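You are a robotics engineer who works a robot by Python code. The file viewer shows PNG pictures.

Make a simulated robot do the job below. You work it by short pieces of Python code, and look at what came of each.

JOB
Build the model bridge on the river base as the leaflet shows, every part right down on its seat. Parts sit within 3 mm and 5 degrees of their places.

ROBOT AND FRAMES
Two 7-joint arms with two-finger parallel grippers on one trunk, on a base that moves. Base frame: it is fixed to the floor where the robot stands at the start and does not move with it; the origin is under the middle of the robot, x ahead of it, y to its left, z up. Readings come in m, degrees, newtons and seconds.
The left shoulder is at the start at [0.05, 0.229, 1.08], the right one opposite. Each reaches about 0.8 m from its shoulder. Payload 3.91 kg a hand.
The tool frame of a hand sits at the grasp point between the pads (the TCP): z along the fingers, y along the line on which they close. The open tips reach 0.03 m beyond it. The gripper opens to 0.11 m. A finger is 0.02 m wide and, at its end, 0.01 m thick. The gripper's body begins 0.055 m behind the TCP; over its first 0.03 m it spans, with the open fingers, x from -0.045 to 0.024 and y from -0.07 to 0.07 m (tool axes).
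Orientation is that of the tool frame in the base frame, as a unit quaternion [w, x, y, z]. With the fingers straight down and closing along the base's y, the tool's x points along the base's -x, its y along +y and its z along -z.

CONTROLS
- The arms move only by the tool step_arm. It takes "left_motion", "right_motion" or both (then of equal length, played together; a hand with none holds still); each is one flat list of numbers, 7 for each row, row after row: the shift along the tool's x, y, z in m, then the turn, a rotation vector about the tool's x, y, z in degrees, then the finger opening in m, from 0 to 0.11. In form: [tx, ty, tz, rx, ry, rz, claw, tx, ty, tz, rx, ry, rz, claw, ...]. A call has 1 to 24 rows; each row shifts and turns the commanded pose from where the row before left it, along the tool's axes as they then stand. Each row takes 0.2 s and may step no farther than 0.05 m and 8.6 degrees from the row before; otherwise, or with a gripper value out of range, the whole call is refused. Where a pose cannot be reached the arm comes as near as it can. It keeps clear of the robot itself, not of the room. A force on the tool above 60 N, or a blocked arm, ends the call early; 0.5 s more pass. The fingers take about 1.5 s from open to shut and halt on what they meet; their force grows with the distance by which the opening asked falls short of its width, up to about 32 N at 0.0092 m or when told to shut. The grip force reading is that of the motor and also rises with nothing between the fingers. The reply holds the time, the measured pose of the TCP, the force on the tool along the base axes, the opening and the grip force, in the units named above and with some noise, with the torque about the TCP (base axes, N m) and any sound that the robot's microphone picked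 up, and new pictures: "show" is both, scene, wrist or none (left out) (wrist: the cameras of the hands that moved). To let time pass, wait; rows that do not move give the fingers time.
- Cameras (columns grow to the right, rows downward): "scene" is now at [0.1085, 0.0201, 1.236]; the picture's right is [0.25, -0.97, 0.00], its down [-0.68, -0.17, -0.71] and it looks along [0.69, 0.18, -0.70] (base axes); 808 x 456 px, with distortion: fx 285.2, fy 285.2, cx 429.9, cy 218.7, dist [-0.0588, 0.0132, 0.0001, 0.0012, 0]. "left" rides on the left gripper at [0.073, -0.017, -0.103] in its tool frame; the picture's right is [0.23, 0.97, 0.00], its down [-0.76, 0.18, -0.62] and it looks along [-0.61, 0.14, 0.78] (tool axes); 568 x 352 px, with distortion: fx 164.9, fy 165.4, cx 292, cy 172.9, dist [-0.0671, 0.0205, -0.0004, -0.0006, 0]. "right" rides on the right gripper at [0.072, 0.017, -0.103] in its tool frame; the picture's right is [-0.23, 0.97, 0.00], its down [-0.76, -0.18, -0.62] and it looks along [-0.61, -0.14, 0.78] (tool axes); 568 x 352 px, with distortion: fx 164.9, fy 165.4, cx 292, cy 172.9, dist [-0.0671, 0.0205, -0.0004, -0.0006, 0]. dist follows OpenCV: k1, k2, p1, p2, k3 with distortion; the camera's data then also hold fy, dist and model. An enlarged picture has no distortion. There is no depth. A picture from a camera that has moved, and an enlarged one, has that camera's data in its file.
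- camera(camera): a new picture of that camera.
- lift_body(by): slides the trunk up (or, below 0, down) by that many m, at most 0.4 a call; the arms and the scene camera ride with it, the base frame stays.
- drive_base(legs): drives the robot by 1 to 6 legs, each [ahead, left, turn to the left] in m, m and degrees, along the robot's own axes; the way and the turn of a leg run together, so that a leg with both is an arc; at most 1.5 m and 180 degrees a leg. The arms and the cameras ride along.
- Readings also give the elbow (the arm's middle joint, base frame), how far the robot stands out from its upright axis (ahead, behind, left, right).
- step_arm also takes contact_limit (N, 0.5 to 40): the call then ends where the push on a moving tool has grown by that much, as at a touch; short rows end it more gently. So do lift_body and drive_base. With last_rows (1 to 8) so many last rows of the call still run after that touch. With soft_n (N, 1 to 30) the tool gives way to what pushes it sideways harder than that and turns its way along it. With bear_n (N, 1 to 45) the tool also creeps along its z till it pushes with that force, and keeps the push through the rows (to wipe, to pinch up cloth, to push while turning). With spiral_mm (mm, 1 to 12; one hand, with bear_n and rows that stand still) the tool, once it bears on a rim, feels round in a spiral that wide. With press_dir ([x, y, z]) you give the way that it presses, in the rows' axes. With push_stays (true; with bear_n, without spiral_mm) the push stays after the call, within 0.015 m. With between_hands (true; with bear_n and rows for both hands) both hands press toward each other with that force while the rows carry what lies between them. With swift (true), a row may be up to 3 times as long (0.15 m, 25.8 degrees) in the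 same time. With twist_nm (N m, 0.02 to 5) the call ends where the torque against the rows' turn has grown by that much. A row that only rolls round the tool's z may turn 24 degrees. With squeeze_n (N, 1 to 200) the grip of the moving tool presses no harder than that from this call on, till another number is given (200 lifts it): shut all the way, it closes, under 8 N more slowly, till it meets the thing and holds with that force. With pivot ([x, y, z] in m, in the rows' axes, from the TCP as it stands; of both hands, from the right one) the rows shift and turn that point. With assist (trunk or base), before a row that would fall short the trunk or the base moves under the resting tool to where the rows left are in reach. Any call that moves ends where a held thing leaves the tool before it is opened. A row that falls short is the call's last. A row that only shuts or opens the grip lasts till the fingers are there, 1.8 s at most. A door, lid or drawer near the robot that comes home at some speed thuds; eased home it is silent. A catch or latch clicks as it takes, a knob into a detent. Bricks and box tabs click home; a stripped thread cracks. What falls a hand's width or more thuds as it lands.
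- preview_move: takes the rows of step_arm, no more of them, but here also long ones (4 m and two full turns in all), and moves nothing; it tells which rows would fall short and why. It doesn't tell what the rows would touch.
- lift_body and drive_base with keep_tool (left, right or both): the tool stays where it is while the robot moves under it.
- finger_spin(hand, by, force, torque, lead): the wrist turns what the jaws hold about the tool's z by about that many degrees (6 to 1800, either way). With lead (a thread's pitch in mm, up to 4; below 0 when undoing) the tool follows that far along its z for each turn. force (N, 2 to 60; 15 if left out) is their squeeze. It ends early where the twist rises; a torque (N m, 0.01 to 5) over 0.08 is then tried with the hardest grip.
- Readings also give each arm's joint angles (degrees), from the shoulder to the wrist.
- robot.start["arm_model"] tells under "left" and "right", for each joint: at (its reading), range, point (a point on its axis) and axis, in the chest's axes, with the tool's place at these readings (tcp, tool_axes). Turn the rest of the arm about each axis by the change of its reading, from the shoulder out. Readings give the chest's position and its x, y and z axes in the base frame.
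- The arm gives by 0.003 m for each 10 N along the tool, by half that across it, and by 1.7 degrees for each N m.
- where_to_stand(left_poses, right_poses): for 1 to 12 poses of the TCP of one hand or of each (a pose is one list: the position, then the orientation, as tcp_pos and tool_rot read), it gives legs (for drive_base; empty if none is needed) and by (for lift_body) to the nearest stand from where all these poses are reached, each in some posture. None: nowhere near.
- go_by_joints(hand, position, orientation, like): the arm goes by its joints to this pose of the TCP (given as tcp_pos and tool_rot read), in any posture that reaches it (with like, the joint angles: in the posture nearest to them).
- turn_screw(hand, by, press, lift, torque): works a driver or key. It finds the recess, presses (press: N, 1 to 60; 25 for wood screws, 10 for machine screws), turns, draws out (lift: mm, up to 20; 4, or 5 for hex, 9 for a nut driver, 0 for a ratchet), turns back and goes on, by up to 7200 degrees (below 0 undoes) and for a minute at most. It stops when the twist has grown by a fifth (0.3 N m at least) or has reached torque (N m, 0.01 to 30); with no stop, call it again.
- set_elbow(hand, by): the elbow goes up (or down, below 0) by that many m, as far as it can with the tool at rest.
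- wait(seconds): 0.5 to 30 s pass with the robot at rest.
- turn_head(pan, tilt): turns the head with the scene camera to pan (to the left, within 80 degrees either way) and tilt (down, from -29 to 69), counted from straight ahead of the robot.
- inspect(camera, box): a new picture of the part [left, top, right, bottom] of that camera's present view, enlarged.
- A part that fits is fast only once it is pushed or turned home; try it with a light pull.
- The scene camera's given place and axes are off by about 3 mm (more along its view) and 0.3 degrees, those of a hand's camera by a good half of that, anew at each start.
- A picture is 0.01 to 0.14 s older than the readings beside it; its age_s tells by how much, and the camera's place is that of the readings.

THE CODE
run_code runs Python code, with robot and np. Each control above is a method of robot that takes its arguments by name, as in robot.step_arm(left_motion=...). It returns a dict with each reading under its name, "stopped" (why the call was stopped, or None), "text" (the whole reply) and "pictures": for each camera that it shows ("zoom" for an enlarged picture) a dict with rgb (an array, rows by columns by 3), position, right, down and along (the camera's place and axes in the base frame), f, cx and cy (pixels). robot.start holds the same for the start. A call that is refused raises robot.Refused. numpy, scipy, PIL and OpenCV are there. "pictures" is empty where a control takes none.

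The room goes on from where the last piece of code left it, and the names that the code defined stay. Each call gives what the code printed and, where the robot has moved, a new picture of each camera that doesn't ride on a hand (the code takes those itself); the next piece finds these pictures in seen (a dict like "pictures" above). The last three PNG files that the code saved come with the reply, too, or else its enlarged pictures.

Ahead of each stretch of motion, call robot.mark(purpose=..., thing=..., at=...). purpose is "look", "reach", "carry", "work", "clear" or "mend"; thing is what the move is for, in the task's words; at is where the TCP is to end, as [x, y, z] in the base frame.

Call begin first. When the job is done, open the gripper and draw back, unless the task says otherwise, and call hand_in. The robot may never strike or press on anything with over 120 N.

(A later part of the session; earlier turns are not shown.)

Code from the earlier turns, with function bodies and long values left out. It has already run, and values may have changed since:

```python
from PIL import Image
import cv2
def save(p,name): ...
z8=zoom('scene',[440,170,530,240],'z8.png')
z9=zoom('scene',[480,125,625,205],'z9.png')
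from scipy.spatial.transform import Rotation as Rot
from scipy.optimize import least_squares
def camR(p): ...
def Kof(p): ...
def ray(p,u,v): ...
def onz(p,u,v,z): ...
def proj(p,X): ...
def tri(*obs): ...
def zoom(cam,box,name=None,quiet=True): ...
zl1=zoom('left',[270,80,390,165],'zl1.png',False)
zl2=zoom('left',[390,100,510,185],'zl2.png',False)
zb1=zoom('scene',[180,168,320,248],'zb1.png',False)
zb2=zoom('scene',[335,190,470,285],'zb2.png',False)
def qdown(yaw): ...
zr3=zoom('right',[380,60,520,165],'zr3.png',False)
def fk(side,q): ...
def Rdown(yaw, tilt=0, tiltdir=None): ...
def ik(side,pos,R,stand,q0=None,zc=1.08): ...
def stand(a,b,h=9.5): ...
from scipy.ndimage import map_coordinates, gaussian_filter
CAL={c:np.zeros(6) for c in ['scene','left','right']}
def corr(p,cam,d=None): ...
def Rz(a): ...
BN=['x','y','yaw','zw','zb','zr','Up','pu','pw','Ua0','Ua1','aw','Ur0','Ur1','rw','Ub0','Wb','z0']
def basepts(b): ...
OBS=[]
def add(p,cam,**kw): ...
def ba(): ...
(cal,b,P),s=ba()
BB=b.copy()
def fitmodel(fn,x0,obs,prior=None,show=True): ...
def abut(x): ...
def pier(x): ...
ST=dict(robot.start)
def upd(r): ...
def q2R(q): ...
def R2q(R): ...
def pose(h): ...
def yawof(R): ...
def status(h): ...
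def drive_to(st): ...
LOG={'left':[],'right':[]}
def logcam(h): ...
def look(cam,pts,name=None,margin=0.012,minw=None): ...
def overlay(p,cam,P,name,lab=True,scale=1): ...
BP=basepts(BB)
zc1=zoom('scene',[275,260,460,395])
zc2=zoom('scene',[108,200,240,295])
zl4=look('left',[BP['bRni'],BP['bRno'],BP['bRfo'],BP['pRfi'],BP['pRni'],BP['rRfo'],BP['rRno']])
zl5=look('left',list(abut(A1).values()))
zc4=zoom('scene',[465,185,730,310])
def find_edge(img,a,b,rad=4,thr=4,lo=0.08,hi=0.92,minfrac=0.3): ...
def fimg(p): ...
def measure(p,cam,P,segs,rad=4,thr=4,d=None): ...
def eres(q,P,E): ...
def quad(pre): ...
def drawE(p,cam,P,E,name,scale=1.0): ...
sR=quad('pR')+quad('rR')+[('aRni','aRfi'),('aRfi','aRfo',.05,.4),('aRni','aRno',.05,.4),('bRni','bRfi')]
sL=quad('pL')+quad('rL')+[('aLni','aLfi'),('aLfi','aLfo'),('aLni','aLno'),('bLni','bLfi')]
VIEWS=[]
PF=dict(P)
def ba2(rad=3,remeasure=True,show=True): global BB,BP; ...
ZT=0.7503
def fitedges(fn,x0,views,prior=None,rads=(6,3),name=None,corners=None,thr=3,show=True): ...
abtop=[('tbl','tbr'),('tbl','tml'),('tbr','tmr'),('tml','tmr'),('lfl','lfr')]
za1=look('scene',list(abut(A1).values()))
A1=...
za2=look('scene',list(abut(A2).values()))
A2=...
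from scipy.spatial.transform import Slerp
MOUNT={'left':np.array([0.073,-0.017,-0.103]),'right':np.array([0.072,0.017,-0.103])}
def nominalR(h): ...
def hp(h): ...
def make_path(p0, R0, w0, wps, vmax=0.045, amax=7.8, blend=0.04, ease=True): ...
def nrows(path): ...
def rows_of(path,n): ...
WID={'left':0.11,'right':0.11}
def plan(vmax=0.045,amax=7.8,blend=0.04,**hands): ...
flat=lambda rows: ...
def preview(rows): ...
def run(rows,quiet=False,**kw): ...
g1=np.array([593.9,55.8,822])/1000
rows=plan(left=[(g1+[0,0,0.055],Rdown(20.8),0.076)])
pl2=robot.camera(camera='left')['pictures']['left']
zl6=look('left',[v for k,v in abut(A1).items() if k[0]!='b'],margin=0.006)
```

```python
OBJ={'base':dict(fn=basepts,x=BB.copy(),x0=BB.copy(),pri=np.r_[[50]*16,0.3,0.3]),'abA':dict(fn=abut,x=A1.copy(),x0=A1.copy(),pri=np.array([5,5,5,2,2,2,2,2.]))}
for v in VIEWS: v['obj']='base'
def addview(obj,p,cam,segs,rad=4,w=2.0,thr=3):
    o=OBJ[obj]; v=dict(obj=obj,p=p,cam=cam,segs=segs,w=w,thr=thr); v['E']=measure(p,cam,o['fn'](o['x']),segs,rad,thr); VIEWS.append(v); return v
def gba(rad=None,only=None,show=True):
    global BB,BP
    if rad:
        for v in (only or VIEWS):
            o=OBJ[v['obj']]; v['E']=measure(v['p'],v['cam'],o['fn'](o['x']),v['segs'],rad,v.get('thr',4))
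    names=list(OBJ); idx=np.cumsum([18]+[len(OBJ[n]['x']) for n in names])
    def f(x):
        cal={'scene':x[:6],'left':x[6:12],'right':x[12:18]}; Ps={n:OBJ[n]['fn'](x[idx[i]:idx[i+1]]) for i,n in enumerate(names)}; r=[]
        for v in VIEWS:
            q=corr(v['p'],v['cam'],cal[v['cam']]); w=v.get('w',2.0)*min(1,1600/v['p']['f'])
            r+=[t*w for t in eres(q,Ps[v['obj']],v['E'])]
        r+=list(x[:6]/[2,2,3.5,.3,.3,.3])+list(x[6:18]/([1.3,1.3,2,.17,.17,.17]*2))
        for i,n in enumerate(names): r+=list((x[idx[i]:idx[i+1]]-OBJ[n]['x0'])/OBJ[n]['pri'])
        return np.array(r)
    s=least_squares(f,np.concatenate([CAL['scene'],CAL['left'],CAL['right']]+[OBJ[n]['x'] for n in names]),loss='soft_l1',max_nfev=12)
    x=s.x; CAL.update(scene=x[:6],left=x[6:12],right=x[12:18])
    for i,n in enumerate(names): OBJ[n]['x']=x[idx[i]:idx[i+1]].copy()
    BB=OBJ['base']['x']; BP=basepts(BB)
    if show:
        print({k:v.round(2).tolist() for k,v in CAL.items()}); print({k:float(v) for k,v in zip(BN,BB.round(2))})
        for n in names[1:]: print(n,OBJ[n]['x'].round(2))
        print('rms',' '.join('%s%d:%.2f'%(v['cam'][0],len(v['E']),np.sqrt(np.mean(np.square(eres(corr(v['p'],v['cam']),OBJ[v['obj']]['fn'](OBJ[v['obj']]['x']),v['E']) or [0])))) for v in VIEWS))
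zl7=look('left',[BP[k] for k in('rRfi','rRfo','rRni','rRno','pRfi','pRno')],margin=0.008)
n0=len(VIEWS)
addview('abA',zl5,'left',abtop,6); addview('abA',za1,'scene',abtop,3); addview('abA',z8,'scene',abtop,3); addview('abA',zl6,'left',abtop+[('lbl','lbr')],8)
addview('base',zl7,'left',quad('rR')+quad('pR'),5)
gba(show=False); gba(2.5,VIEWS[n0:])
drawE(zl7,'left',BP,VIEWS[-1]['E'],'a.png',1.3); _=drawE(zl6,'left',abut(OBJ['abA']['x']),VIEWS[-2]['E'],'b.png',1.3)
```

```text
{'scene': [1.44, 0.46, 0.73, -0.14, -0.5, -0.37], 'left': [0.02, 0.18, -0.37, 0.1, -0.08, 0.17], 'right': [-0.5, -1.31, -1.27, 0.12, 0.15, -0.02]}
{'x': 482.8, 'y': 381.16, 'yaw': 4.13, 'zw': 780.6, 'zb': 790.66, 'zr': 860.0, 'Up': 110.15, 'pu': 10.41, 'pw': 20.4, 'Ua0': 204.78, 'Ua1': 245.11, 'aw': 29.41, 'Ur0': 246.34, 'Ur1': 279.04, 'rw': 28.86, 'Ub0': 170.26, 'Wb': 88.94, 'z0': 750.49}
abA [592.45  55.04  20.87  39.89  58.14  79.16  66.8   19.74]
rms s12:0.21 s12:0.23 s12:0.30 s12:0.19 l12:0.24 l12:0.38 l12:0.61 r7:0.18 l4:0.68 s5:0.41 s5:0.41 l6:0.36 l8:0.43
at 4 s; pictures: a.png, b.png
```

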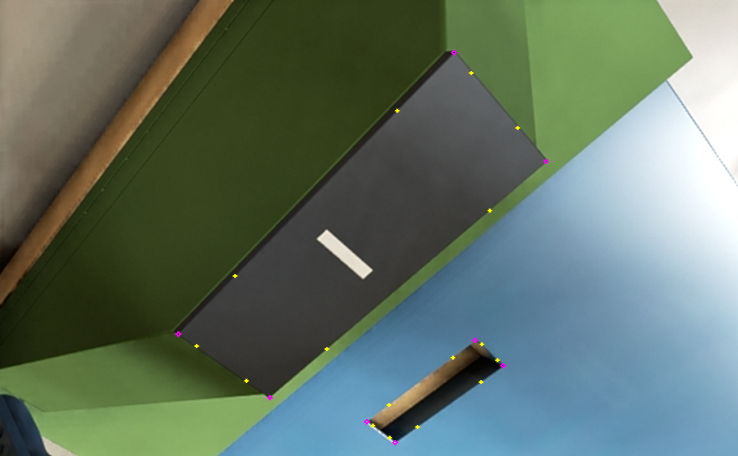

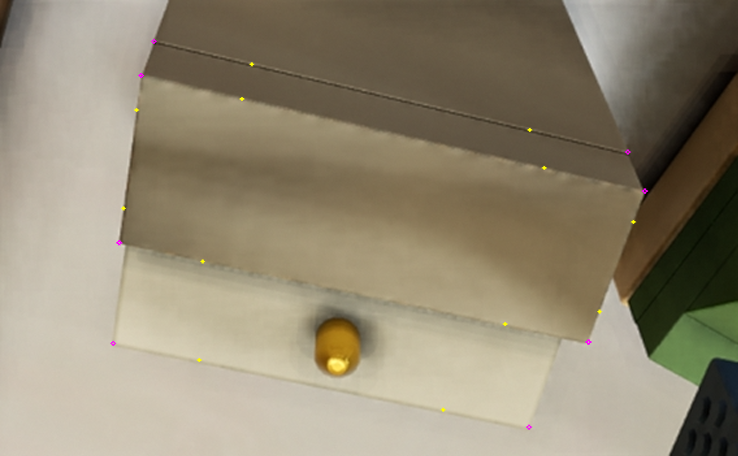

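```python
A1=OBJ['abA']['x']
g1=np.array([A1[0],A1[1],821])/1000
rows=plan(vmax=0.03,left=[(g1,Rdown(A1[2]),0.076)])
rows['left'].append([0,0,0,0,0,0,0.0])
r=run(rows)
zl8=look('left',[v for k,v in abut(A1).items() if k[0]!='b'],margin=0.006); overlay(zl8,'left',abut(A1),'b.png',False,1.3)
zs=look('scene',list(abut(A1).values())+[g1+[0,0,0.05]],margin=0.02); overlay(zs,'scene',abut(A1),'a.png',False)
```

```text
left cam-pose [592.6  54.4 820.2] yaw 20.94 z [ 0.0028  0.0016 -1.    ]
left p [593.1  56.3 820.4] yaw 20.87 z-axis [ 0.0016  0.0023 -1.    ] F [0.0, -0.4, 0.2] M [0.01, -0.05, 0.0] w 0.0578 gf 32.1 q [88.8, 32.7, -101.9, 117.7, -96.9, 79.5, -82.9] elb [0.5025, 0.3357, 1.0687] stop None t 6.3
at 6 s; pictures: scene, b.png, a.png
```

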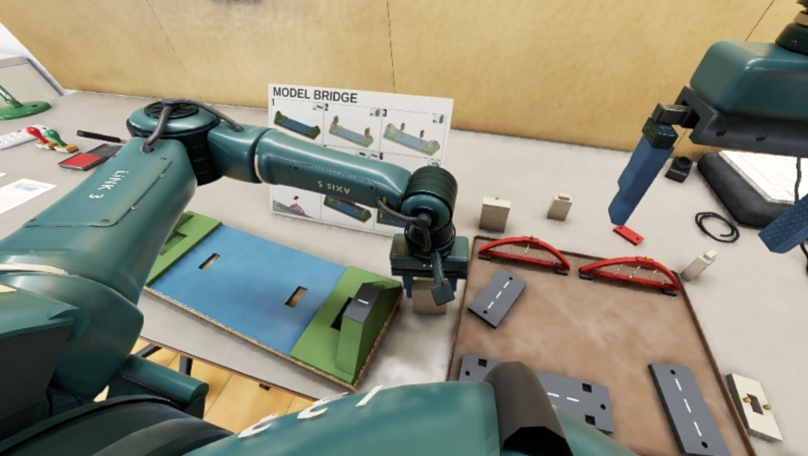

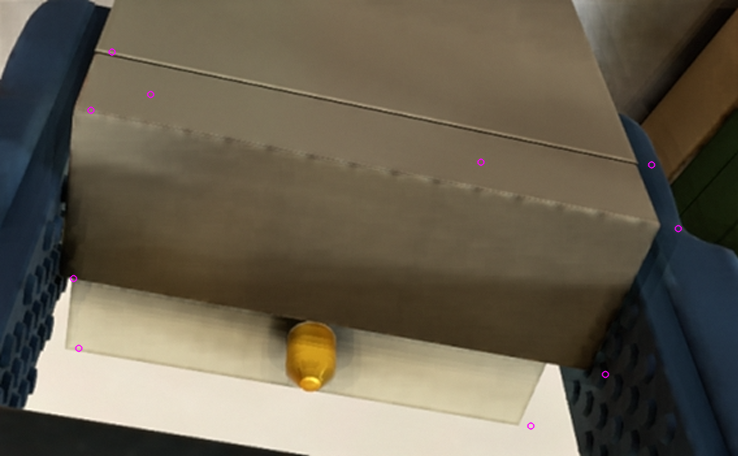

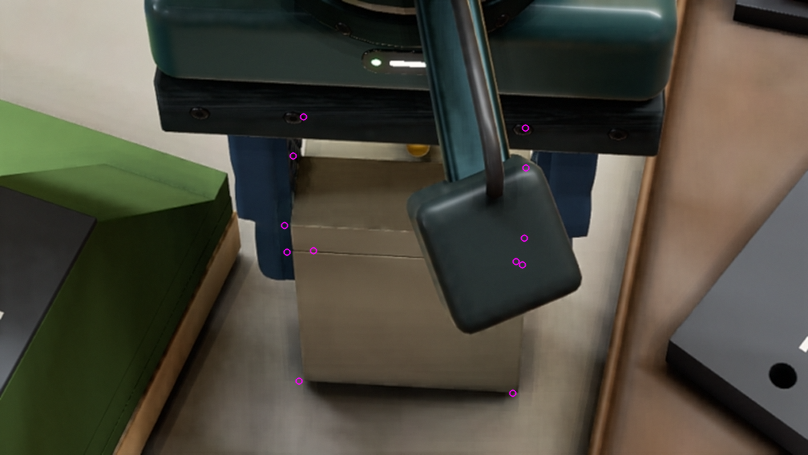

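```python
def posed(L):
    def fn(x):
        R=Rz(x[3])@Rot.from_euler('xy',x[4:6],degrees=True).as_matrix()
        return {k:(R@np.array(v,float)+x[:3])/1000 for k,v in L.items()}
    return fn
def Rof(x): return Rz(x[3])@Rot.from_euler('xy',x[4:6],degrees=True).as_matrix()
def xof(p,R):
    e=Rot.from_matrix(R).as_euler('xyz',degrees=True); return np.r_[p*1000,e[2],e[0],e[1]]
LAB={k:v*1000-[0,0,ZT*1000] for k,v in abut([0,0,0,40,58,79.3,67,19.8]).items()}
fab=posed(LAB)
HELD={}
def hold(h,x):
    p,R=hp(h); HELD[h]=(R.T@(x[:3]/1000-p),R.T@Rof(x)); print('in hand',(HELD[h][0]*1000).round(2),Rot.from_matrix(Rdown(0)@HELD[h][1]).as_euler('xyz',degrees=True).round(2))
def heldx(h):
    p,R=hp(h); return xof(p+R@HELD[h][0],R@HELD[h][1])
def handfor(h,pos,yaw):
    R=Rz(yaw)@HELD[h][1].T; return np.array(pos)-R@HELD[h][0],R
def bpt(w,u,z): return (Rz(BB[2])@np.array([w,u,z])+[BB[0],BB[1],0])/1000
def bloc(X): return Rz(BB[2]).T@(np.array(X)*1000-[BB[0],BB[1],0])
abhand=[('tbl','tbr'),('tbl','tml'),('tbr','tmr'),('tml','tmr'),('lfl','lfr'),('lbl','lbr'),('lbl','bbl',.05,.5),('lbr','bbr',.05,.5)]
x=fitedges(fab,[A1[0]+.6,A1[1]-1.7,ZT*1000,A1[2],0,0],[(zl8,'left',abhand)],prior=[3,3,.5,1,.3,.3],rads=(8,4),name='a.png')
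hold('left',x)
ua=(BB[9]+BB[10])/2
pT,RT=handfor('left',bpt(0,-ua+1.5,868),BB[2]+90)
p0,R0=hp('left')
rows=plan(blend=0.04,left=[(p0+[0,0,0.03],None,0),(np.r_[p0[:2]+[-0.003,0.0],0.955],Rdown(42),0),(pT+[0,0,0.012],RT,0),(pT,RT,0)]); preview(rows)
robot.mark(purpose='carry',thing='first abutment',at=list(handfor('left',bpt(0,-ua,780.6),BB[2]+90)[0]))
r=run(rows)
pl3=robot.camera(camera='left')['pictures']['left']; overlay(pl3,'left',{**fab(heldx('left')),**BP},'b.png',False,1.5)
```

```text
[593.59  53.87 750.12  21.29   0.07  -0.44] [(8, 8, 0.69)]
in hand [-0.51 -0.93 70.12] [ 0.04 -0.26  0.34]
preview 12 rows: every row is in reach
left cam-pose [498.1 158.3 938.6] yaw 93.47 z [-0.0049 -0.0032 -1.    ]
left p [499.7 159.9 937.9] yaw 93.40 z-axis [-0.0055 -0.0058 -1.    ] F [-0.3, -0.3, -1.4] M [0.0, 0.0, -0.01] w 0.0578 gf 31.4 q [103.8, 62.8, -93.4, 140.4, -78.8, 90.8, -18.5] elb [0.3711, 0.4345, 1.12] stop None t 9.1
at 9 s; pictures: scene, a.png, b.png
```

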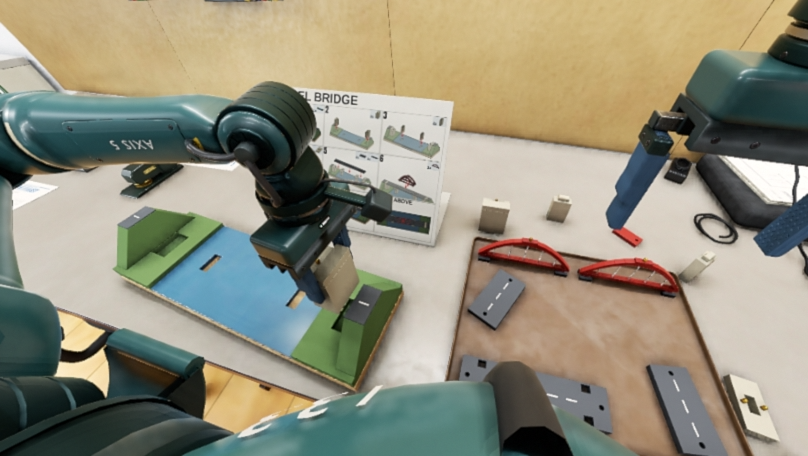

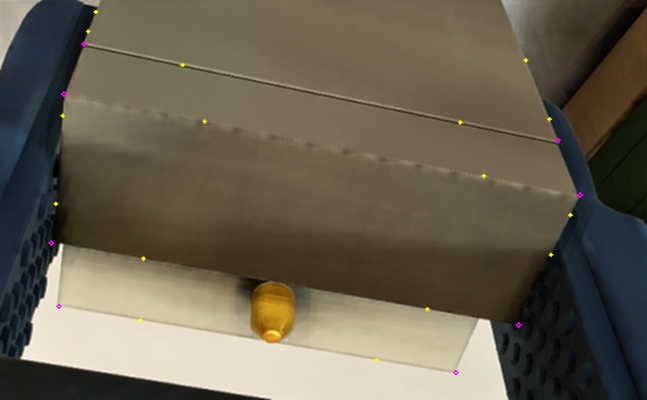

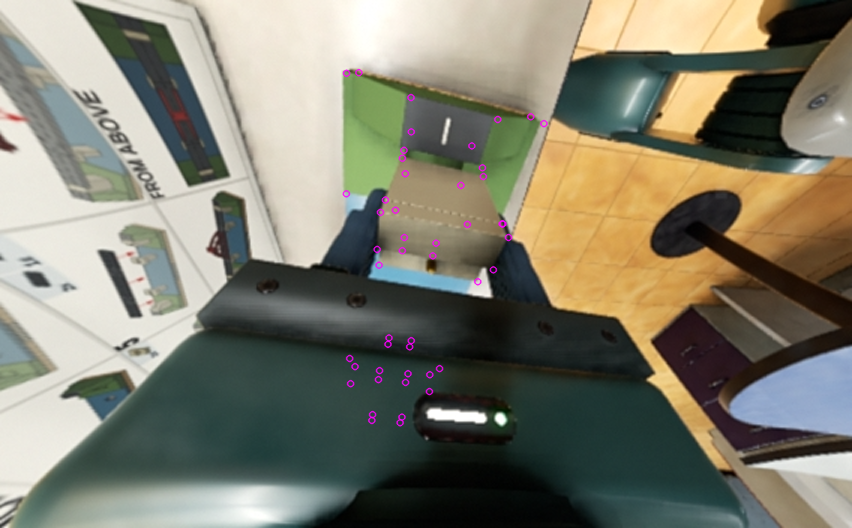

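```python
zl9=look('left',[BP[k] for k in('rRfi','rRfo','rRni','rRno','aRfi','aRni')],margin=0.012); overlay(zl9,'left',{**fab(heldx('left')),**{k:v for k,v in BP.items() if k[1]=='R'}},'a.png',True,1.4)
zs2=look('scene',[v for k,v in fab(heldx('left')).items()]+[BP['aRni'],BP['aRfi']],margin=0.01); overlay(zs2,'scene',{**fab(heldx('left')),**BP},'b.png',False)
print([(l[0]*1000).round(1).tolist() for l in LOG['left']])
```

```text
[[71.7, -18.5, -104.8], [73.7, -17.5, -101.8], [73.9, -17.7, -103.6], [74.2, -18.5, -102.8], [74.7, -15.3, -103.5]]
at 9 s; pictures: a.png, b.png
```

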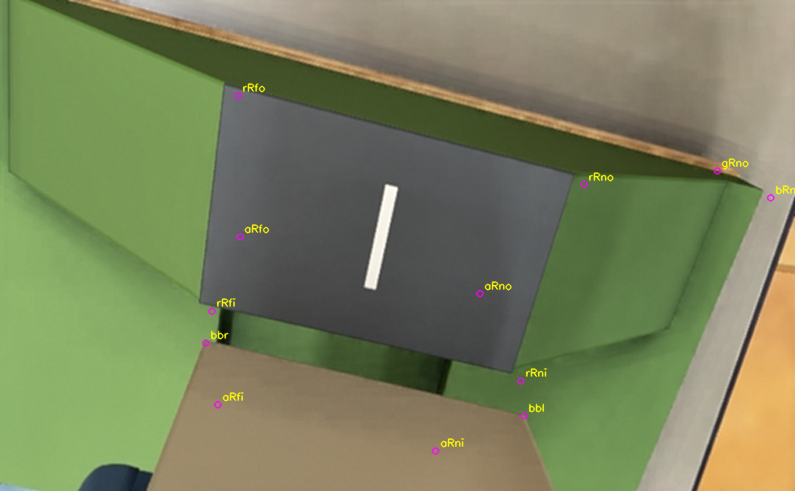

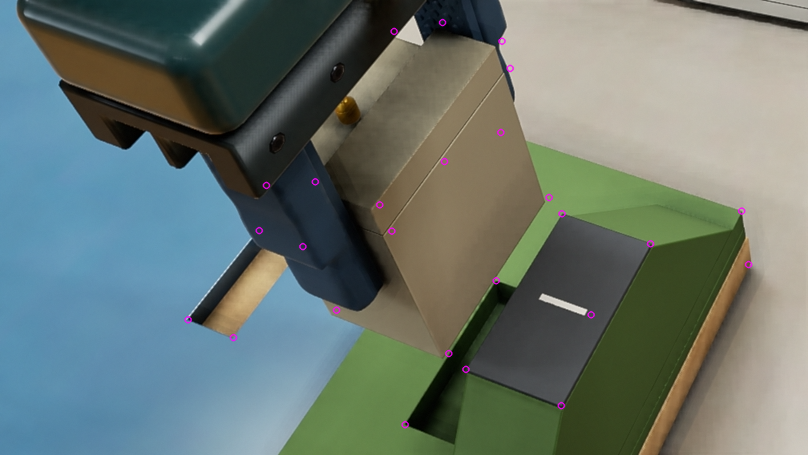

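```python
def manual(obj,p,cam,segs,cor,sc=1.0,rad=3,thr=3):
    # measure edges starting from hand-picked corner pixels
    cor={k:(np.array(v,float)+.5)/sc-.5 for k,v in cor.items()}; E=[]
    for s in segs:
        e=find_edge(fimg(p),cor[s[0]],cor[s[1]],rad,thr,*s[2:])
        if e is not None: E.append((s[0],s[1],e))
    v=dict(obj=obj,p=p,cam=cam,segs=segs,w=2.0,thr=thr,E=E); VIEWS.append(v); return v
n0=len(VIEWS)
manual('base',zl9,'left',quad('rR'),dict(rRfo=(224,83),rRno=(573,173),rRni=(513,372),rRfi=(199,302)),1.4)
xh=heldx('left'); OBJ['h1']=dict(fn=fab,x=xh.copy(),x0=xh.copy(),pri=np.array([4,4,4,1,1,1.]))
zl10=look('left',[v for k,v in fab(xh).items()],margin=0.004)
addview('h1',zl10,'left',abhand[:-2]+[('lbl','bbl',.05,.9),('lbr','bbr',.05,.9)],4)
manual('h1',zs2,'scene',[('tbl','tbr'),('lbl','lbr'),('lbl','bbl',.05,.9),('lbr','bbr',.05,.9),('tbr','tmr')],dict(tbl=(372,207),tbr=(494,44),lbl=(384,235),lbr=(503,72),bbl=(443,357),bbr=(545,201),tmr=(434,25)))
addview('base',zs2,'scene',quad('rR')+[('aRni','aRfi')],3)
gba(show=False); gba(2.5,VIEWS[n0:]); 
v=VIEWS[n0+1]; drawE(v['p'],v['cam'],fab(OBJ['h1']['x']),v['E'],'a.png',1.3)
v=VIEWS[n0+2]; _=drawE(v['p'],v['cam'],fab(OBJ['h1']['x']),v['E'],'b.png',1)
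hold('left',OBJ['h1']['x']); print(bloc(OBJ['h1']['x'][:3]/1000),-(BB[9]+BB[10])/2)
```

```text
{'scene': [1.24, -0.43, 2.6, -0.13, -0.55, -0.4], 'left': [0.14, 1.43, 1.3, 0.14, -0.0, 0.16], 'right': [-0.06, -0.71, -1.33, 0.06, 0.16, -0.03]}
{'x': 484.01, 'y': 382.07, 'yaw': 4.19, 'zw': 780.41, 'zb': 790.48, 'zr': 859.75, 'Up': 110.1, 'pu': 10.41, 'pw': 20.39, 'Ua0': 204.66, 'Ua1': 245.11, 'aw': 29.4, 'Ur0': 246.26, 'Ur1': 278.96, 'rw': 28.91, 'Ub0': 170.19, 'Wb': 88.94, 'z0': 750.49}
abA [593.82  56.32  20.92  39.88  58.05  78.85  66.42  19.74]
h1 [498.2  160.4  867.94  93.51   0.1   -0.01]
rms s12:0.17 s12:0.25 s12:0.24 s12:0.22 l12:0.30 l12:0.47 l12:0.64 r7:0.15 l4:0.36 s5:0.31 s5:0.49 l6:0.39 l8:0.65 l4:0.52 l8:0.71 s5:0.59 s5:0.26
in hand [-2.28 -0.57 70.63] [-0.19 -0.17  0.05]
[  -2.0401 -222.1157  867.9376] -224.88875689726015
at 9 s; pictures: a.png, b.png
```

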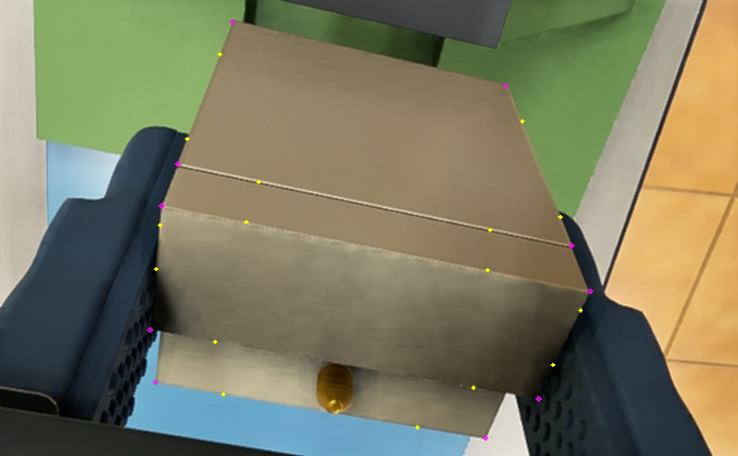

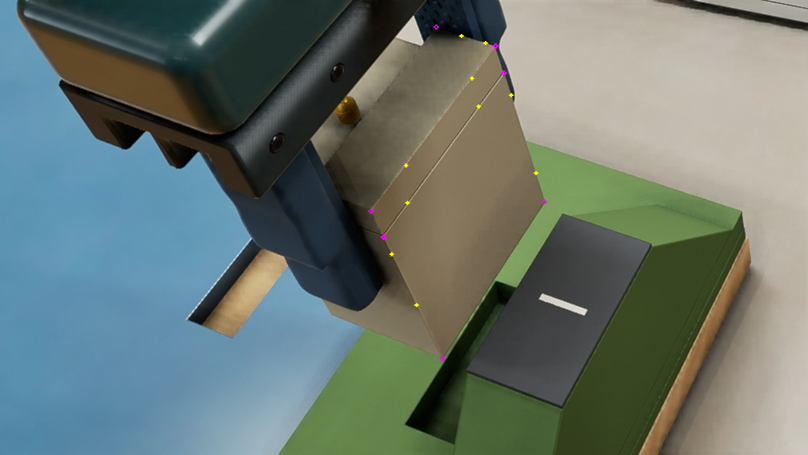

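```python
ua=(BB[9]+BB[10])/2
def wp(h,w,u,z,yaw): 
    p,R=handfor(h,bpt(w,u,z),yaw); return (p,R,None)
yR=BB[2]+90
run(plan(vmax=0.025,blend=0.01,left=[wp('left',-0.5,-ua+2.5,850,yR),wp('left',0,-ua+0.3,794,yR)]))
def rel(h):
    x=heldx(h); print('held at (w,u,z)',bloc(x[:3]/1000).round(2),'yaw-base %.2f'%(x[3]-BB[2]),'tilt',x[4:].round(2))
rel('left')
zs3=look('scene',[v for k,v in fab(heldx('left')).items()]+[BP['aRni'],BP['aRfi']],margin=0.01); overlay(zs3,'scene',{**fab(heldx('left')),**BP},'b.png',False)
zl11=look('left',[v for k,v in fab(heldx('left')).items()]+[BP[k] for k in('rRfi','rRfo','rRni','rRno')],margin=0.004); overlay(zl11,'left',{**fab(heldx('left')),**BP},'a.png',False,1.3)
```

```text
left cam-pose [500.7 156.2 864.2] yaw 94.07 z [-0.0016 -0.0093 -1.    ]
left p [502.  157.1 863.3] yaw 94.05 z-axis [-0.0012 -0.0071 -1.    ] F [-0.2, -0.5, -1.3] M [0.02, 0.0, 0.0] w 0.0578 gf 31.2 q [93.5, 61.9, -101.6, 140.6, -95.3, 83.0, -16.6] elb [0.3764, 0.4302, 1.088] stop None t 10.5
held at (w,u,z) [   0.56 -224.89  793.53] yaw-base 89.93 tilt [-0.06  0.35]
at 11 s; pictures: scene, b.png, a.png
```

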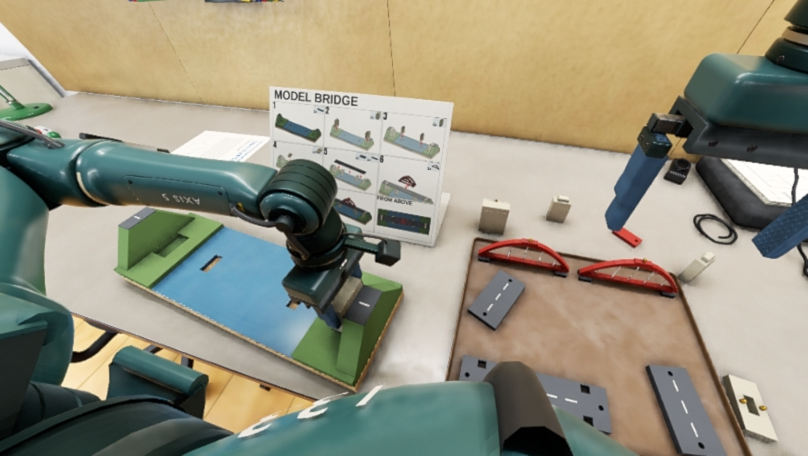

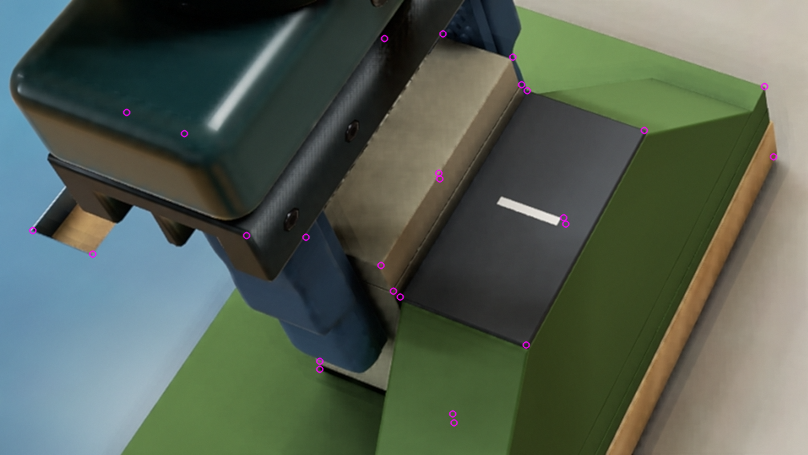

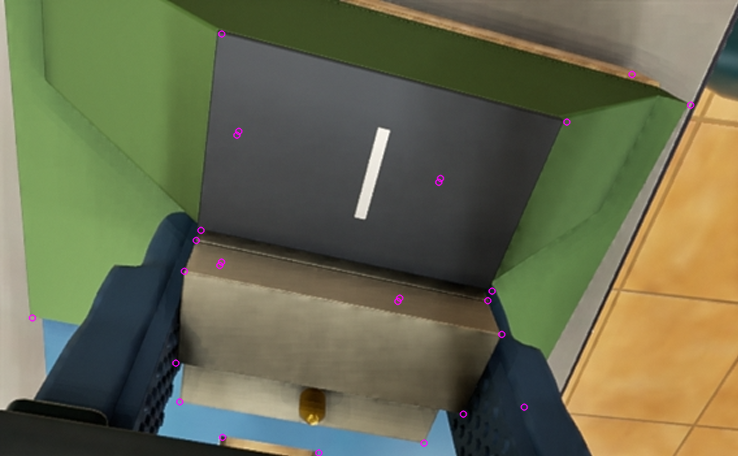

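```python
def insert(h,w,u,zs,yaw,over=2.5,lim=8,first=1.0):
    x=heldx(h); z0=x[2]
    rows=plan(vmax=0.005,blend=0.001,**{h:[wp(h,w,u,z0-first,yaw),wp(h,w,u,zs-over,yaw)]})
    r=run(rows,contact_limit=lim); rel(h); return r
r=insert('left',0,-ua,780.4,yR)
print(r['text'])
```

```text
left cam-pose [500.4 155.8 851.1] yaw 94.15 z [-0.0007 -0.0032 -1.    ]
left p [500.5 156.3 850.7] yaw 94.13 z-axis [ 0.0001 -0.0028 -1.    ] F [-0.7, -0.2, 4.9] M [0.15, 0.05, -0.03] w 0.0578 gf 31.5 q [91.4, 61.4, -102.8, 140.1, -98.3, 82.0, -16.1] elb [0.3813, 0.4314, 1.087] stop None t 11.9
held at (w,u,z) [   0.31 -224.76  780.45] yaw-base 90.01 tilt [-0.13  0.01]
time: 11.9
left_tcp_pos: [0.5005, 0.1563, 0.8507]
left_tool_rot: [0.001, 0.732, -0.681, 0.001]
left_force: [-0.7, -0.2, 4.9]
left_moment: [0.15, 0.05, -0.03]
left_width: 0.0578
left_gripper_force: 31.5
left_joint angles: [91.4, 61.4, -102.8, 140.1, -98.3, 82.0, -16.1]
left_elbow: [0.3813, 0.4314, 1.087]
right_tcp_pos: [0.5891, -0.1874, 1.093]
right_tool_rot: [0.0, -0.082, 0.997, 0.0]
right_force: [-0.4, 0.6, 0.2]
right_moment: [-0.02, 0.0, 0.01]
right_width: 0.1101
right_gripper_force: 0.1
right_joint angles: [103.1, 40.5, -62.9, 119.1, -61.8, 114.7, -92.7]
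right_elbow: [0.6025, -0.4541, 1.1471]
left joints allow a turn about the tool's z of: [150.0, -190.0]
trunk travel left (down, up): [-0.304, 0.199]
robot x, y, heading: [0.2476, -0.0897, 9.4]
stands out: [0.367, 0.295, 0.553, 0.486]
chest position: [0.2492, -0.0916, 1.085]
chest axes: [[0.9863, 0.165, 0.0004], [-0.165, 0.9863, 0.0002], [-0.0003, -0.0003, 1.0]]
head pan, tilt: [14.2, 44.5]
at 12 s; pictures: scene
```

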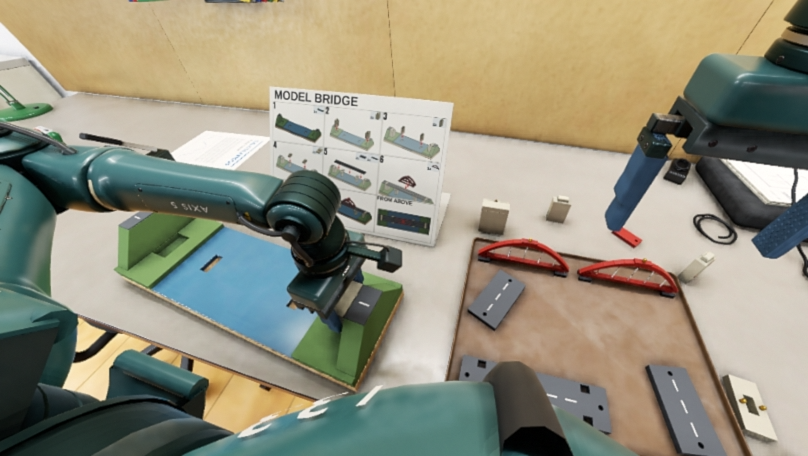

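```python
A2=fitedges(abut,np.r_[A2[:3]+[0,0.8,0],OBJ['abA']['x'][3:]],[(za2,'scene',abtop[:3]+[('tbl','bbl'),('tbr','bbr')]),(z9,'scene',abtop[:3]+[('tbl','bbl'),('tbr','bbr')])],prior=[5,5,5,.1,.1,.1,.1,.1],rads=(8,3))
g2=np.array([A2[0],A2[1],821])/1000
def release(h,w,thing,at):
    robot.mark(purpose='clear',thing=thing,at=list(at))
    r=upd(robot.step_arm(**{h+'_motion':[0,0,0,0,0,0,w]})); WID[h]=w; HELD.pop(h,None); return r
p0,R0=hp('left')
release('left',0.076,'first abutment',p0+[0,0,0.07])
rows=plan(blend=0.04,left=[(p0+[0,0,0.085],None,None),(np.array([0.68,0.055,0.94]),Rdown(145),None),(g2+[-0.01,0,0.085],Rdown(A2[2]+180),None),(g2+[0,0,0.055],None,None)])
preview(rows)
robot.mark(purpose='reach',thing='second abutment',at=list(g2))
r=run(rows)
zl12=look('left',[v for k,v in abut(A2).items()],margin=0.006); overlay(zl12,'left',abut(A2),'a.png',False,1.3)
zs4=look('scene',[BP[k] for k in('rRfi','rRfo','rRni','rRno','aRfi','aRni')],margin=0.015); overlay(zs4,'scene',fab(xof(bpt(0,-ua,780.4),Rz(yR))),'b.png',False)
```

```text
[839.2    7.25  10.97  39.88  57.9   78.81  66.42  19.74] [(5, 5, 0.59), (5, 5, 0.27)]
preview 16 rows: every row is in reach
left cam-pose [836.1   7.4 873.4] yaw -168.91 z [-0.0049 -0.0009 -1.    ]
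left p [839.8   9.6 872.7] yaw -168.86 z-axis [-0.004  -0.0004 -1.    ] F [0.0, 0.5, 0.4] M [0.0, -0.01, -0.01] w 0.0757 gf 0.1 q [90.9, -5.9, -99.4, 34.1, -81.4, 85.7, 41.2] elb [0.5713, 0.1399, 1.0817] stop None t 16.8
at 17 s; pictures: scene, a.png, b.png
```

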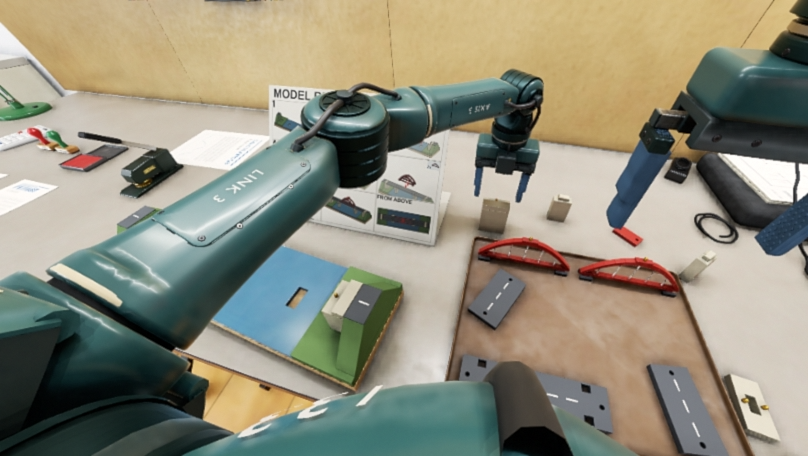

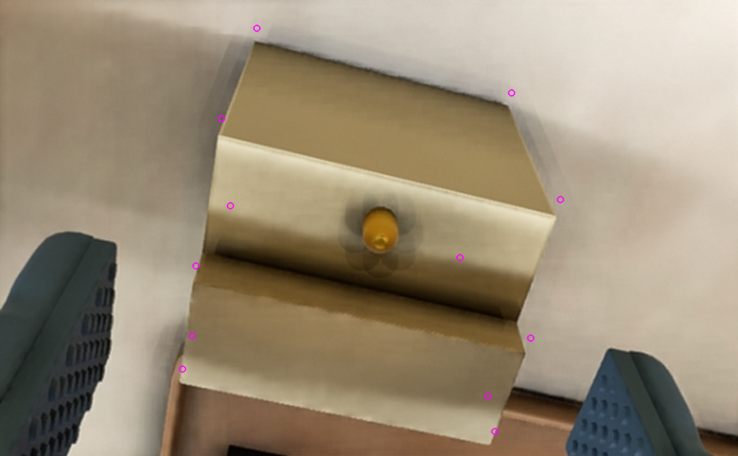

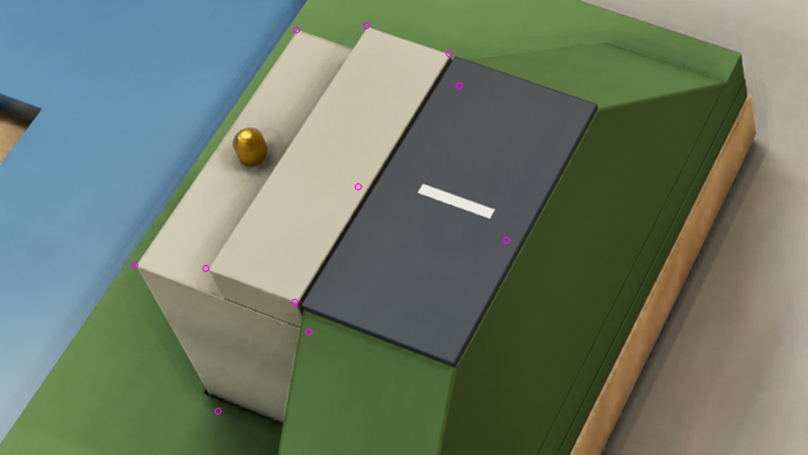

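```python
print(hp('left')[0],[(l[0]*1000).round(1).tolist() for l in LOG['left']])
def fkw(h):
    p,R,_=fk(h,ST[h+'_joint angles']); C=np.array(ST['chest axes']).T; return C@p+ST['chest position'],C@R
print('fk',fkw('left')[0],ST['chest position'],ST['robot x, y, heading'])
OBJ['abB']=dict(fn=abut,x=A2.copy(),x0=np.r_[A2[:3],OBJ['abA']['x'][3:]],pri=np.array([5,5,5,.1,.1,.2,.2,.1]))
n0=len(VIEWS)
sgs=abtop[:3]+[('tbl','bbl'),('tbr','bbr')]
addview('abB',za2,'scene',sgs,3); addview('abB',z9,'scene',sgs,3)
manual('abB',zl12,'left',abtop+[('lfl','bfl'),('lfr','bfr')],dict(tbl=(181,383),tbr=(490,444),tml=(194,283),tmr=(524,352),lfl=(218,135),lfr=(555,215),bfl=(255,42),bfr=(509,106)),1.3)
gba()
```

```text
[0.8361 0.0074 0.8734] [[71.7, -18.5, -104.8], [73.7, -17.5, -101.8], [73.9, -17.7, -103.6], [74.2, -18.5, -102.8], [74.7, -15.3, -103.5], [73.6, -15.7, -104.0], [73.4, -17.0, -103.4], [69.1, -15.5, -103.6]]
fk [0.8389 0.0098 0.8715] [0.249, -0.091, 1.0808] [0.2476, -0.0897, 9.4]
{'scene': [1.05, 0.88, 3.61, -0.09, -0.53, -0.37], 'left': [0.21, 0.61, 2.24, 0.13, -0.02, 0.18], 'right': [-0.14, -1.33, -0.93, 0.08, 0.12, -0.01]}
{'x': 484.17, 'y': 382.02, 'yaw': 4.15, 'zw': 779.21, 'zb': 789.28, 'zr': 858.53, 'Up': 110.07, 'pu': 10.41, 'pw': 20.39, 'Ua0': 204.61, 'Ua1': 245.11, 'aw': 29.39, 'Ur0': 246.22, 'Ur1': 278.91, 'rw': 28.9, 'Ub0': 170.16, 'Wb': 88.94, 'z0': 750.49}
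abA [593.79  56.33  20.89  39.89  58.06  77.56  65.14  19.75]
h1 [498.17 160.4  866.65  93.5    0.1   -0.02]
abB [836.97   7.03  10.99  39.8   57.64  78.94  66.39  19.72]
rms s12:0.18 s12:0.27 s12:0.22 s12:0.20 l12:0.33 l12:0.43 l12:0.62 r7:0.15 l4:0.37 s5:0.38 s5:0.61 l6:0.39 l8:0.67 l4:0.55 l8:0.71 s5:0.61 s5:0.24 s5:1.08 s5:0.39 l7:0.45
at 17 s; pictures: none, as the robot has not moved
```

```python
for i in range(3):
    r=upd(robot.wait(seconds=0.5))
    for h in('left','right'):
        p,R=hp(h); print(h,'read',(pose(h)[0]*1000).round(1),'cam',(p*1000).round(1),'fk',(fkw(h)[0]*1000).round(1),'yaw %.2f %.2f'%(yawof(pose(h)[1]),yawof(R)),R[:,2].round(4),pose(h)[1][:,2].round(4))
    sc=robot.camera(camera='scene')['pictures']['scene']; print(sc['position'],sc['along'],ST['chest position'])
zl13=look('left',[v for k,v in abut(A2).items()],margin=0.006); overlay(zl13,'left',abut(OBJ['abB']['x']),'a.png',False,1.3)
```

```text
left read [839.7   9.5 872.7] cam [836.1   7.3 873.3] fk [839.4  10.1 872.3] yaw -168.86 -168.94 [-0.0041 -0.0012 -1.    ] [-0.002  -0.0002 -1.    ]
right read [ 589.4 -187.2 1092.9] cam [ 588.4 -187.5 1093.3] fk [ 588.4 -186.2 1093.1] yaw 9.40 9.42 [-0.0005 -0.0009 -1.    ] [ 0.  0. -1.]
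[ 0.3529 -0.0538  1.2372] [ 0.6524  0.2868 -0.7015] [0.249, -0.0909, 1.0808]
left read [839.8   9.6 872.9] cam [836.1   7.4 873.5] fk [839.4  10.1 872.3] yaw -168.86 -168.95 [-0.0039 -0.0012 -1.    ] [-0.002  -0.0002 -1.    ]
right read [ 589.4 -187.2 1092.9] cam [ 588.4 -187.5 1093.3] fk [ 588.4 -186.2 1093.1] yaw 9.40 9.41 [-0.0005 -0.0009 -1.    ] [ 0.  0. -1.]
[ 0.3529 -0.0538  1.2372] [ 0.6524  0.2868 -0.7015] [0.249, -0.0909, 1.0808]
left read [839.8   9.7 872.8] cam [836.1   7.4 873.4] fk [839.4  10.1 872.3] yaw -168.86 -168.94 [-0.0039 -0.0012 -1.    ] [-0.002  -0.0002 -1.    ]
right read [ 589.4 -187.2 1092.9] cam [ 588.4 -187.5 1093.3] fk [ 588.4 -186.2 1093.1] yaw 9.40 9.42 [-0.0005 -0.0008 -1.    ] [ 0.  0. -1.]
[ 0.3529 -0.0538  1.2372] [ 0.6524  0.2868 -0.7015] [0.249, -0.0909, 1.0808]
at 18 s; pictures: scene, a.png
```

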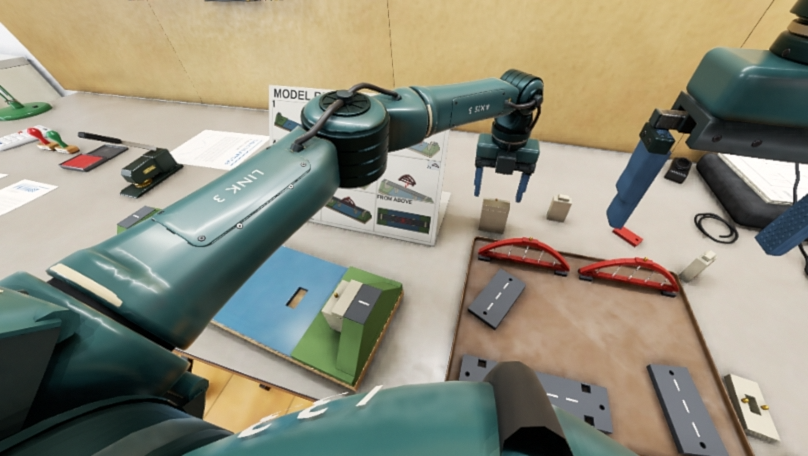

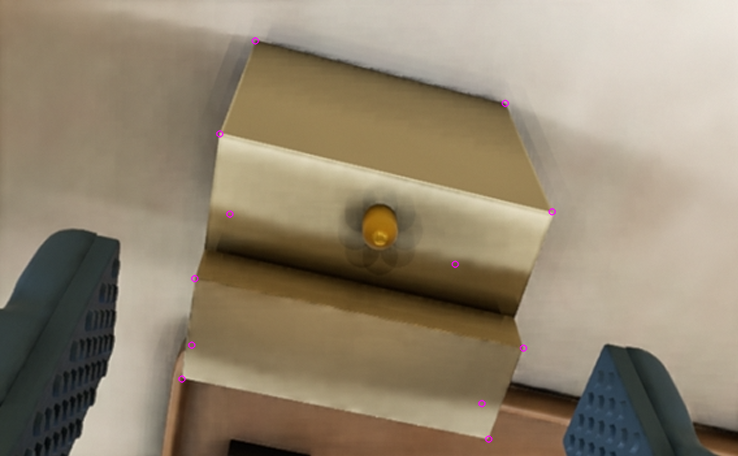

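```python
def gba(show=True):
    global BB,BP
    names=list(OBJ); keys=sorted({(v['cam'],)+tuple(np.round(v['p']['position'],3)) for v in VIEWS})
    for v in VIEWS: v['k']=keys.index((v['cam'],)+tuple(np.round(v['p']['position'],3)))
    nk=len(keys); idx=np.cumsum([18+6*nk]+[len(OBJ[n]['x']) for n in names])
    sig=np.concatenate([[.4,.4,.4,.02,.02,.02] if k[0]=='scene' else [.9,.9,.9,.06,.06,.06] for k in keys])
    def f(x):
        cal={'scene':x[:6],'left':x[6:12],'right':x[12:18]}; Ps={n:OBJ[n]['fn'](x[idx[i]:idx[i+1]]) for i,n in enumerate(names)}; r=[]
        for v in VIEWS:
            q=corr(v['p'],v['cam'],cal[v['cam']]+x[18+6*v['k']:24+6*v['k']]); w=v.get('w',2.0)*min(1,1600/v['p']['f'])
            r+=[t*w for t in eres(q,Ps[v['obj']],v['E'])]
        r+=list(x[:6]/[2,2,3.5,.3,.3,.3])+list(x[6:18]/([1.3,1.3,2,.17,.17,.17]*2))+list(x[18:18+6*nk]/sig)
        for i,n in enumerate(names): r+=list((x[idx[i]:idx[i+1]]-OBJ[n]['x0'])/OBJ[n]['pri'])
        return np.array(r)
    s=least_squares(f,np.concatenate([CAL['scene'],CAL['left'],CAL['right'],np.zeros(6*nk)]+[OBJ[n]['x'] for n in names]),max_nfev=6)
    x=s.x; CAL.update(scene=x[:6],left=x[6:12],right=x[12:18])
    for i,n in enumerate(names): OBJ[n]['x']=x[idx[i]:idx[i+1]].copy()
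    BB=OBJ['base']['x']; BP=basepts(BB)
    if show:
        print({k:v.round(2).tolist() for k,v in CAL.items()}); print({k:float(v) for k,v in zip(BN,BB.round(2))})
        for n in names[1:]: print(n,OBJ[n]['x'].round(2))
        for i,k in enumerate(keys): print(k[0],np.array(k[1:]),x[18+6*i:24+6*i].round(2))
OBJ['abA']['x0'][3:]=[40,58,79.2,66.7,19.8]; OBJ['abA']['pri'][3:]=[.3,.3,.3,.3,.3]; OBJ['abB']['x0'][3:]=OBJ['abA']['x0'][3:]
gba()
x=fitedges(fab,[837,7,750.3,11,0,0],[(zl13,'left',abtop+[('lfl','bfl'),('lfr','bfr')])],prior=[5,5,1.5,3,.2,.2],rads=(10,4))
g2=np.array([x[0],x[1],x[2]+70.5])/1000
rows=plan(vmax=0.03,left=[(g2,Rdown(x[3]+180),0.076)]); rows['left'].append([0,0,0,0,0,0,0.0])
r=run(rows)
zl14=look('left',[v for k,v in fab(x).items()],margin=0.004)
abhand2=[('tml','tmr'),('lfl','lfr'),('tbl','tml'),('tbr','tmr'),('lfl','bfl',.05,.9),('lfr','bfr',.05,.9),('tbl','tbr')]
x2=fitedges(fab,x,[(zl14,'left',abhand2)],prior=[3,3,1,1,.3,.3],rads=(10,4),name='a.png'); hold('left',x2)
```

```text
{'scene': [0.81, 0.47, 1.87, -0.07, -0.49, -0.4], 'left': [0.59, 0.42, 0.26, 0.02, -0.07, 0.17], 'right': [-0.14, -0.81, -1.24, 0.07, 0.14, 0.0]}
{'x': 483.53, 'y': 381.69, 'yaw': 4.16, 'zw': 780.61, 'zb': 790.66, 'zr': 859.86, 'Up': 110.0, 'pu': 10.41, 'pw': 20.4, 'Ua0': 204.55, 'Ua1': 245.11, 'aw': 29.42, 'Ur0': 246.14, 'Ur1': 278.81, 'rw': 28.95, 'Ub0': 170.06, 'Wb': 88.94, 'z0': 750.49}
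abA [593.22  55.84  20.85  39.95  58.06  79.19  66.8   19.76]
h1 [497.46 160.07 867.78  93.49   0.19   0.06]
abB [838.75   6.71  11.01  39.98  57.91  79.3   66.57  19.8 ]
left [0.332 0.083 1.19 ] [ 0.1  -0.42  0.19 -0.05 -0.   -0.06]
left [0.52  0.087 1.042] [ 0.42  0.69  1.06  0.04 -0.01  0.01]
left [0.532 0.013 0.982] [-0.2   0.31  0.07 -0.   -0.05 -0.  ]
left [0.561 0.046 1.188] [-0.7   0.4  -0.89 -0.01  0.02  0.05]
left [0.905 0.038 0.976] [ 0.67 -0.78 -0.37  0.03  0.04  0.03]
right [ 0.246 -0.135  1.196] [-0.07 -0.39 -0.25  0.01  0.02  0.  ]
scene [0.108 0.02  1.236] [-0.01 -0.    0.05 -0.01  0.    0.01]
scene [ 0.353 -0.054  1.236] [ 0.05 -0.05 -0.25  0.01 -0.   -0.01]
scene [ 0.353 -0.054  1.238] [-0.01  0.07  0.23 -0.   -0.    0.  ]
[837.47   7.27 750.57  10.84   0.14   0.17] [(7, 7, 0.45)]
left cam-pose [840.4   8.3 820.2] yaw -168.94 z [ 0.0043  0.     -1.    ]
left p [841.1   9.7 820.4] yaw -168.98 z-axis [ 0.002   0.0002 -1.    ] F [0.2, 0.0, -0.2] M [-0.02, -0.01, -0.01] w 0.0576 gf 31.6 q [85.6, -7.6, -101.0, 30.4, -83.3, 80.8, 39.5] elb [0.571, 0.1342, 1.0532] stop None t 20.2
[839.63   8.61 750.12  11.18   0.05  -0.12] [(7, 7, 0.94)]
in hand [-0.96 -0.48 70.09] [   0.1     0.12 -179.88]
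at 20 s; pictures: scene, a.png
```

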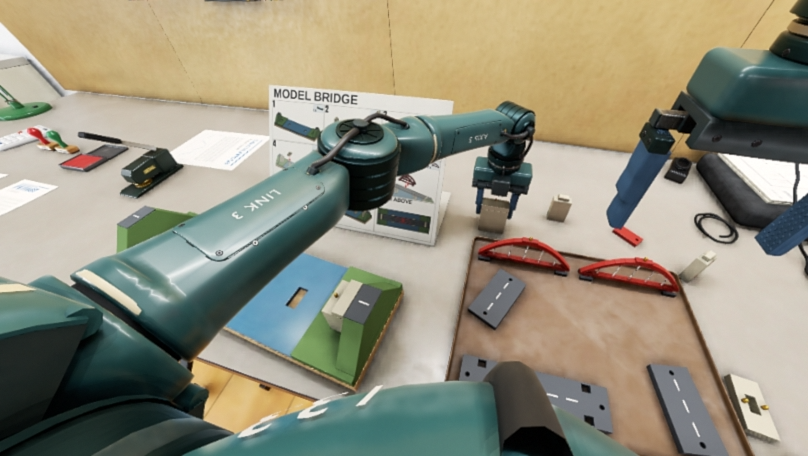

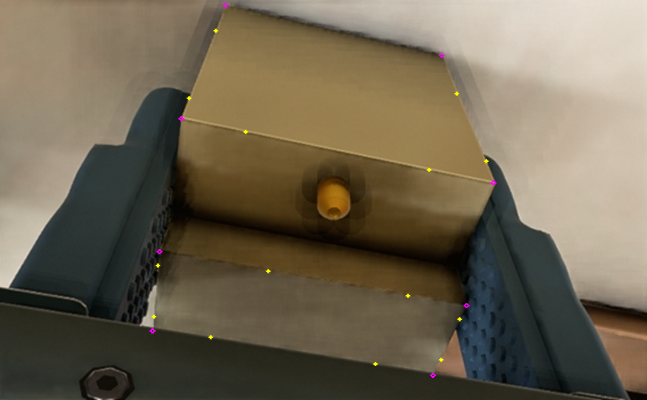

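```python
ua=(BB[9]+BB[10])/2; yL=BB[2]-90
p0,R0=hp('left'); pT,RT,_=wp('left',0,ua-4,830,yL)
rows=plan(blend=0.06,left=[(p0+[0,0,0.11],None,0),(np.array([0.60,0.08,0.965]),Rdown(150),0),(np.array([0.50,0.36,0.955]),Rdown(105),0),(pT+[0,-0.004,0.035],RT,0),(pT,RT,0)]); preview(rows)
robot.mark(purpose='carry',thing='second abutment',at=list(wp('left',0,ua,780.5,yL)[0]))
r=run(rows)
zl15=look('left',[BP[k] for k in('aLfi','aLni','pLfo','pLno','pLfi','pLni')]+[v for k,v in fab(heldx('left')).items()],margin=0.004); overlay(zl15,'left',{**fab(heldx('left')),**BP},'a.png',False,1.4)
```

```text
preview 22 rows: every row is in reach
left cam-pose [469.2 603.3 902.4] yaw 93.93 z [-0.005  0.    -1.   ]
left p [470.9 604.  901.5] yaw 93.89 z-axis [-0.0042 -0.0016 -1.    ] F [-0.6, 0.4, -1.9] M [0.02, 0.03, 0.02] w 0.0576 gf 32.2 q [90.8, 93.0, -88.6, 75.4, -90.7, 92.4, -113.2] elb [0.2122, 0.4509, 1.0822] stop None t 25.1
at 25 s; pictures: scene, a.png
```

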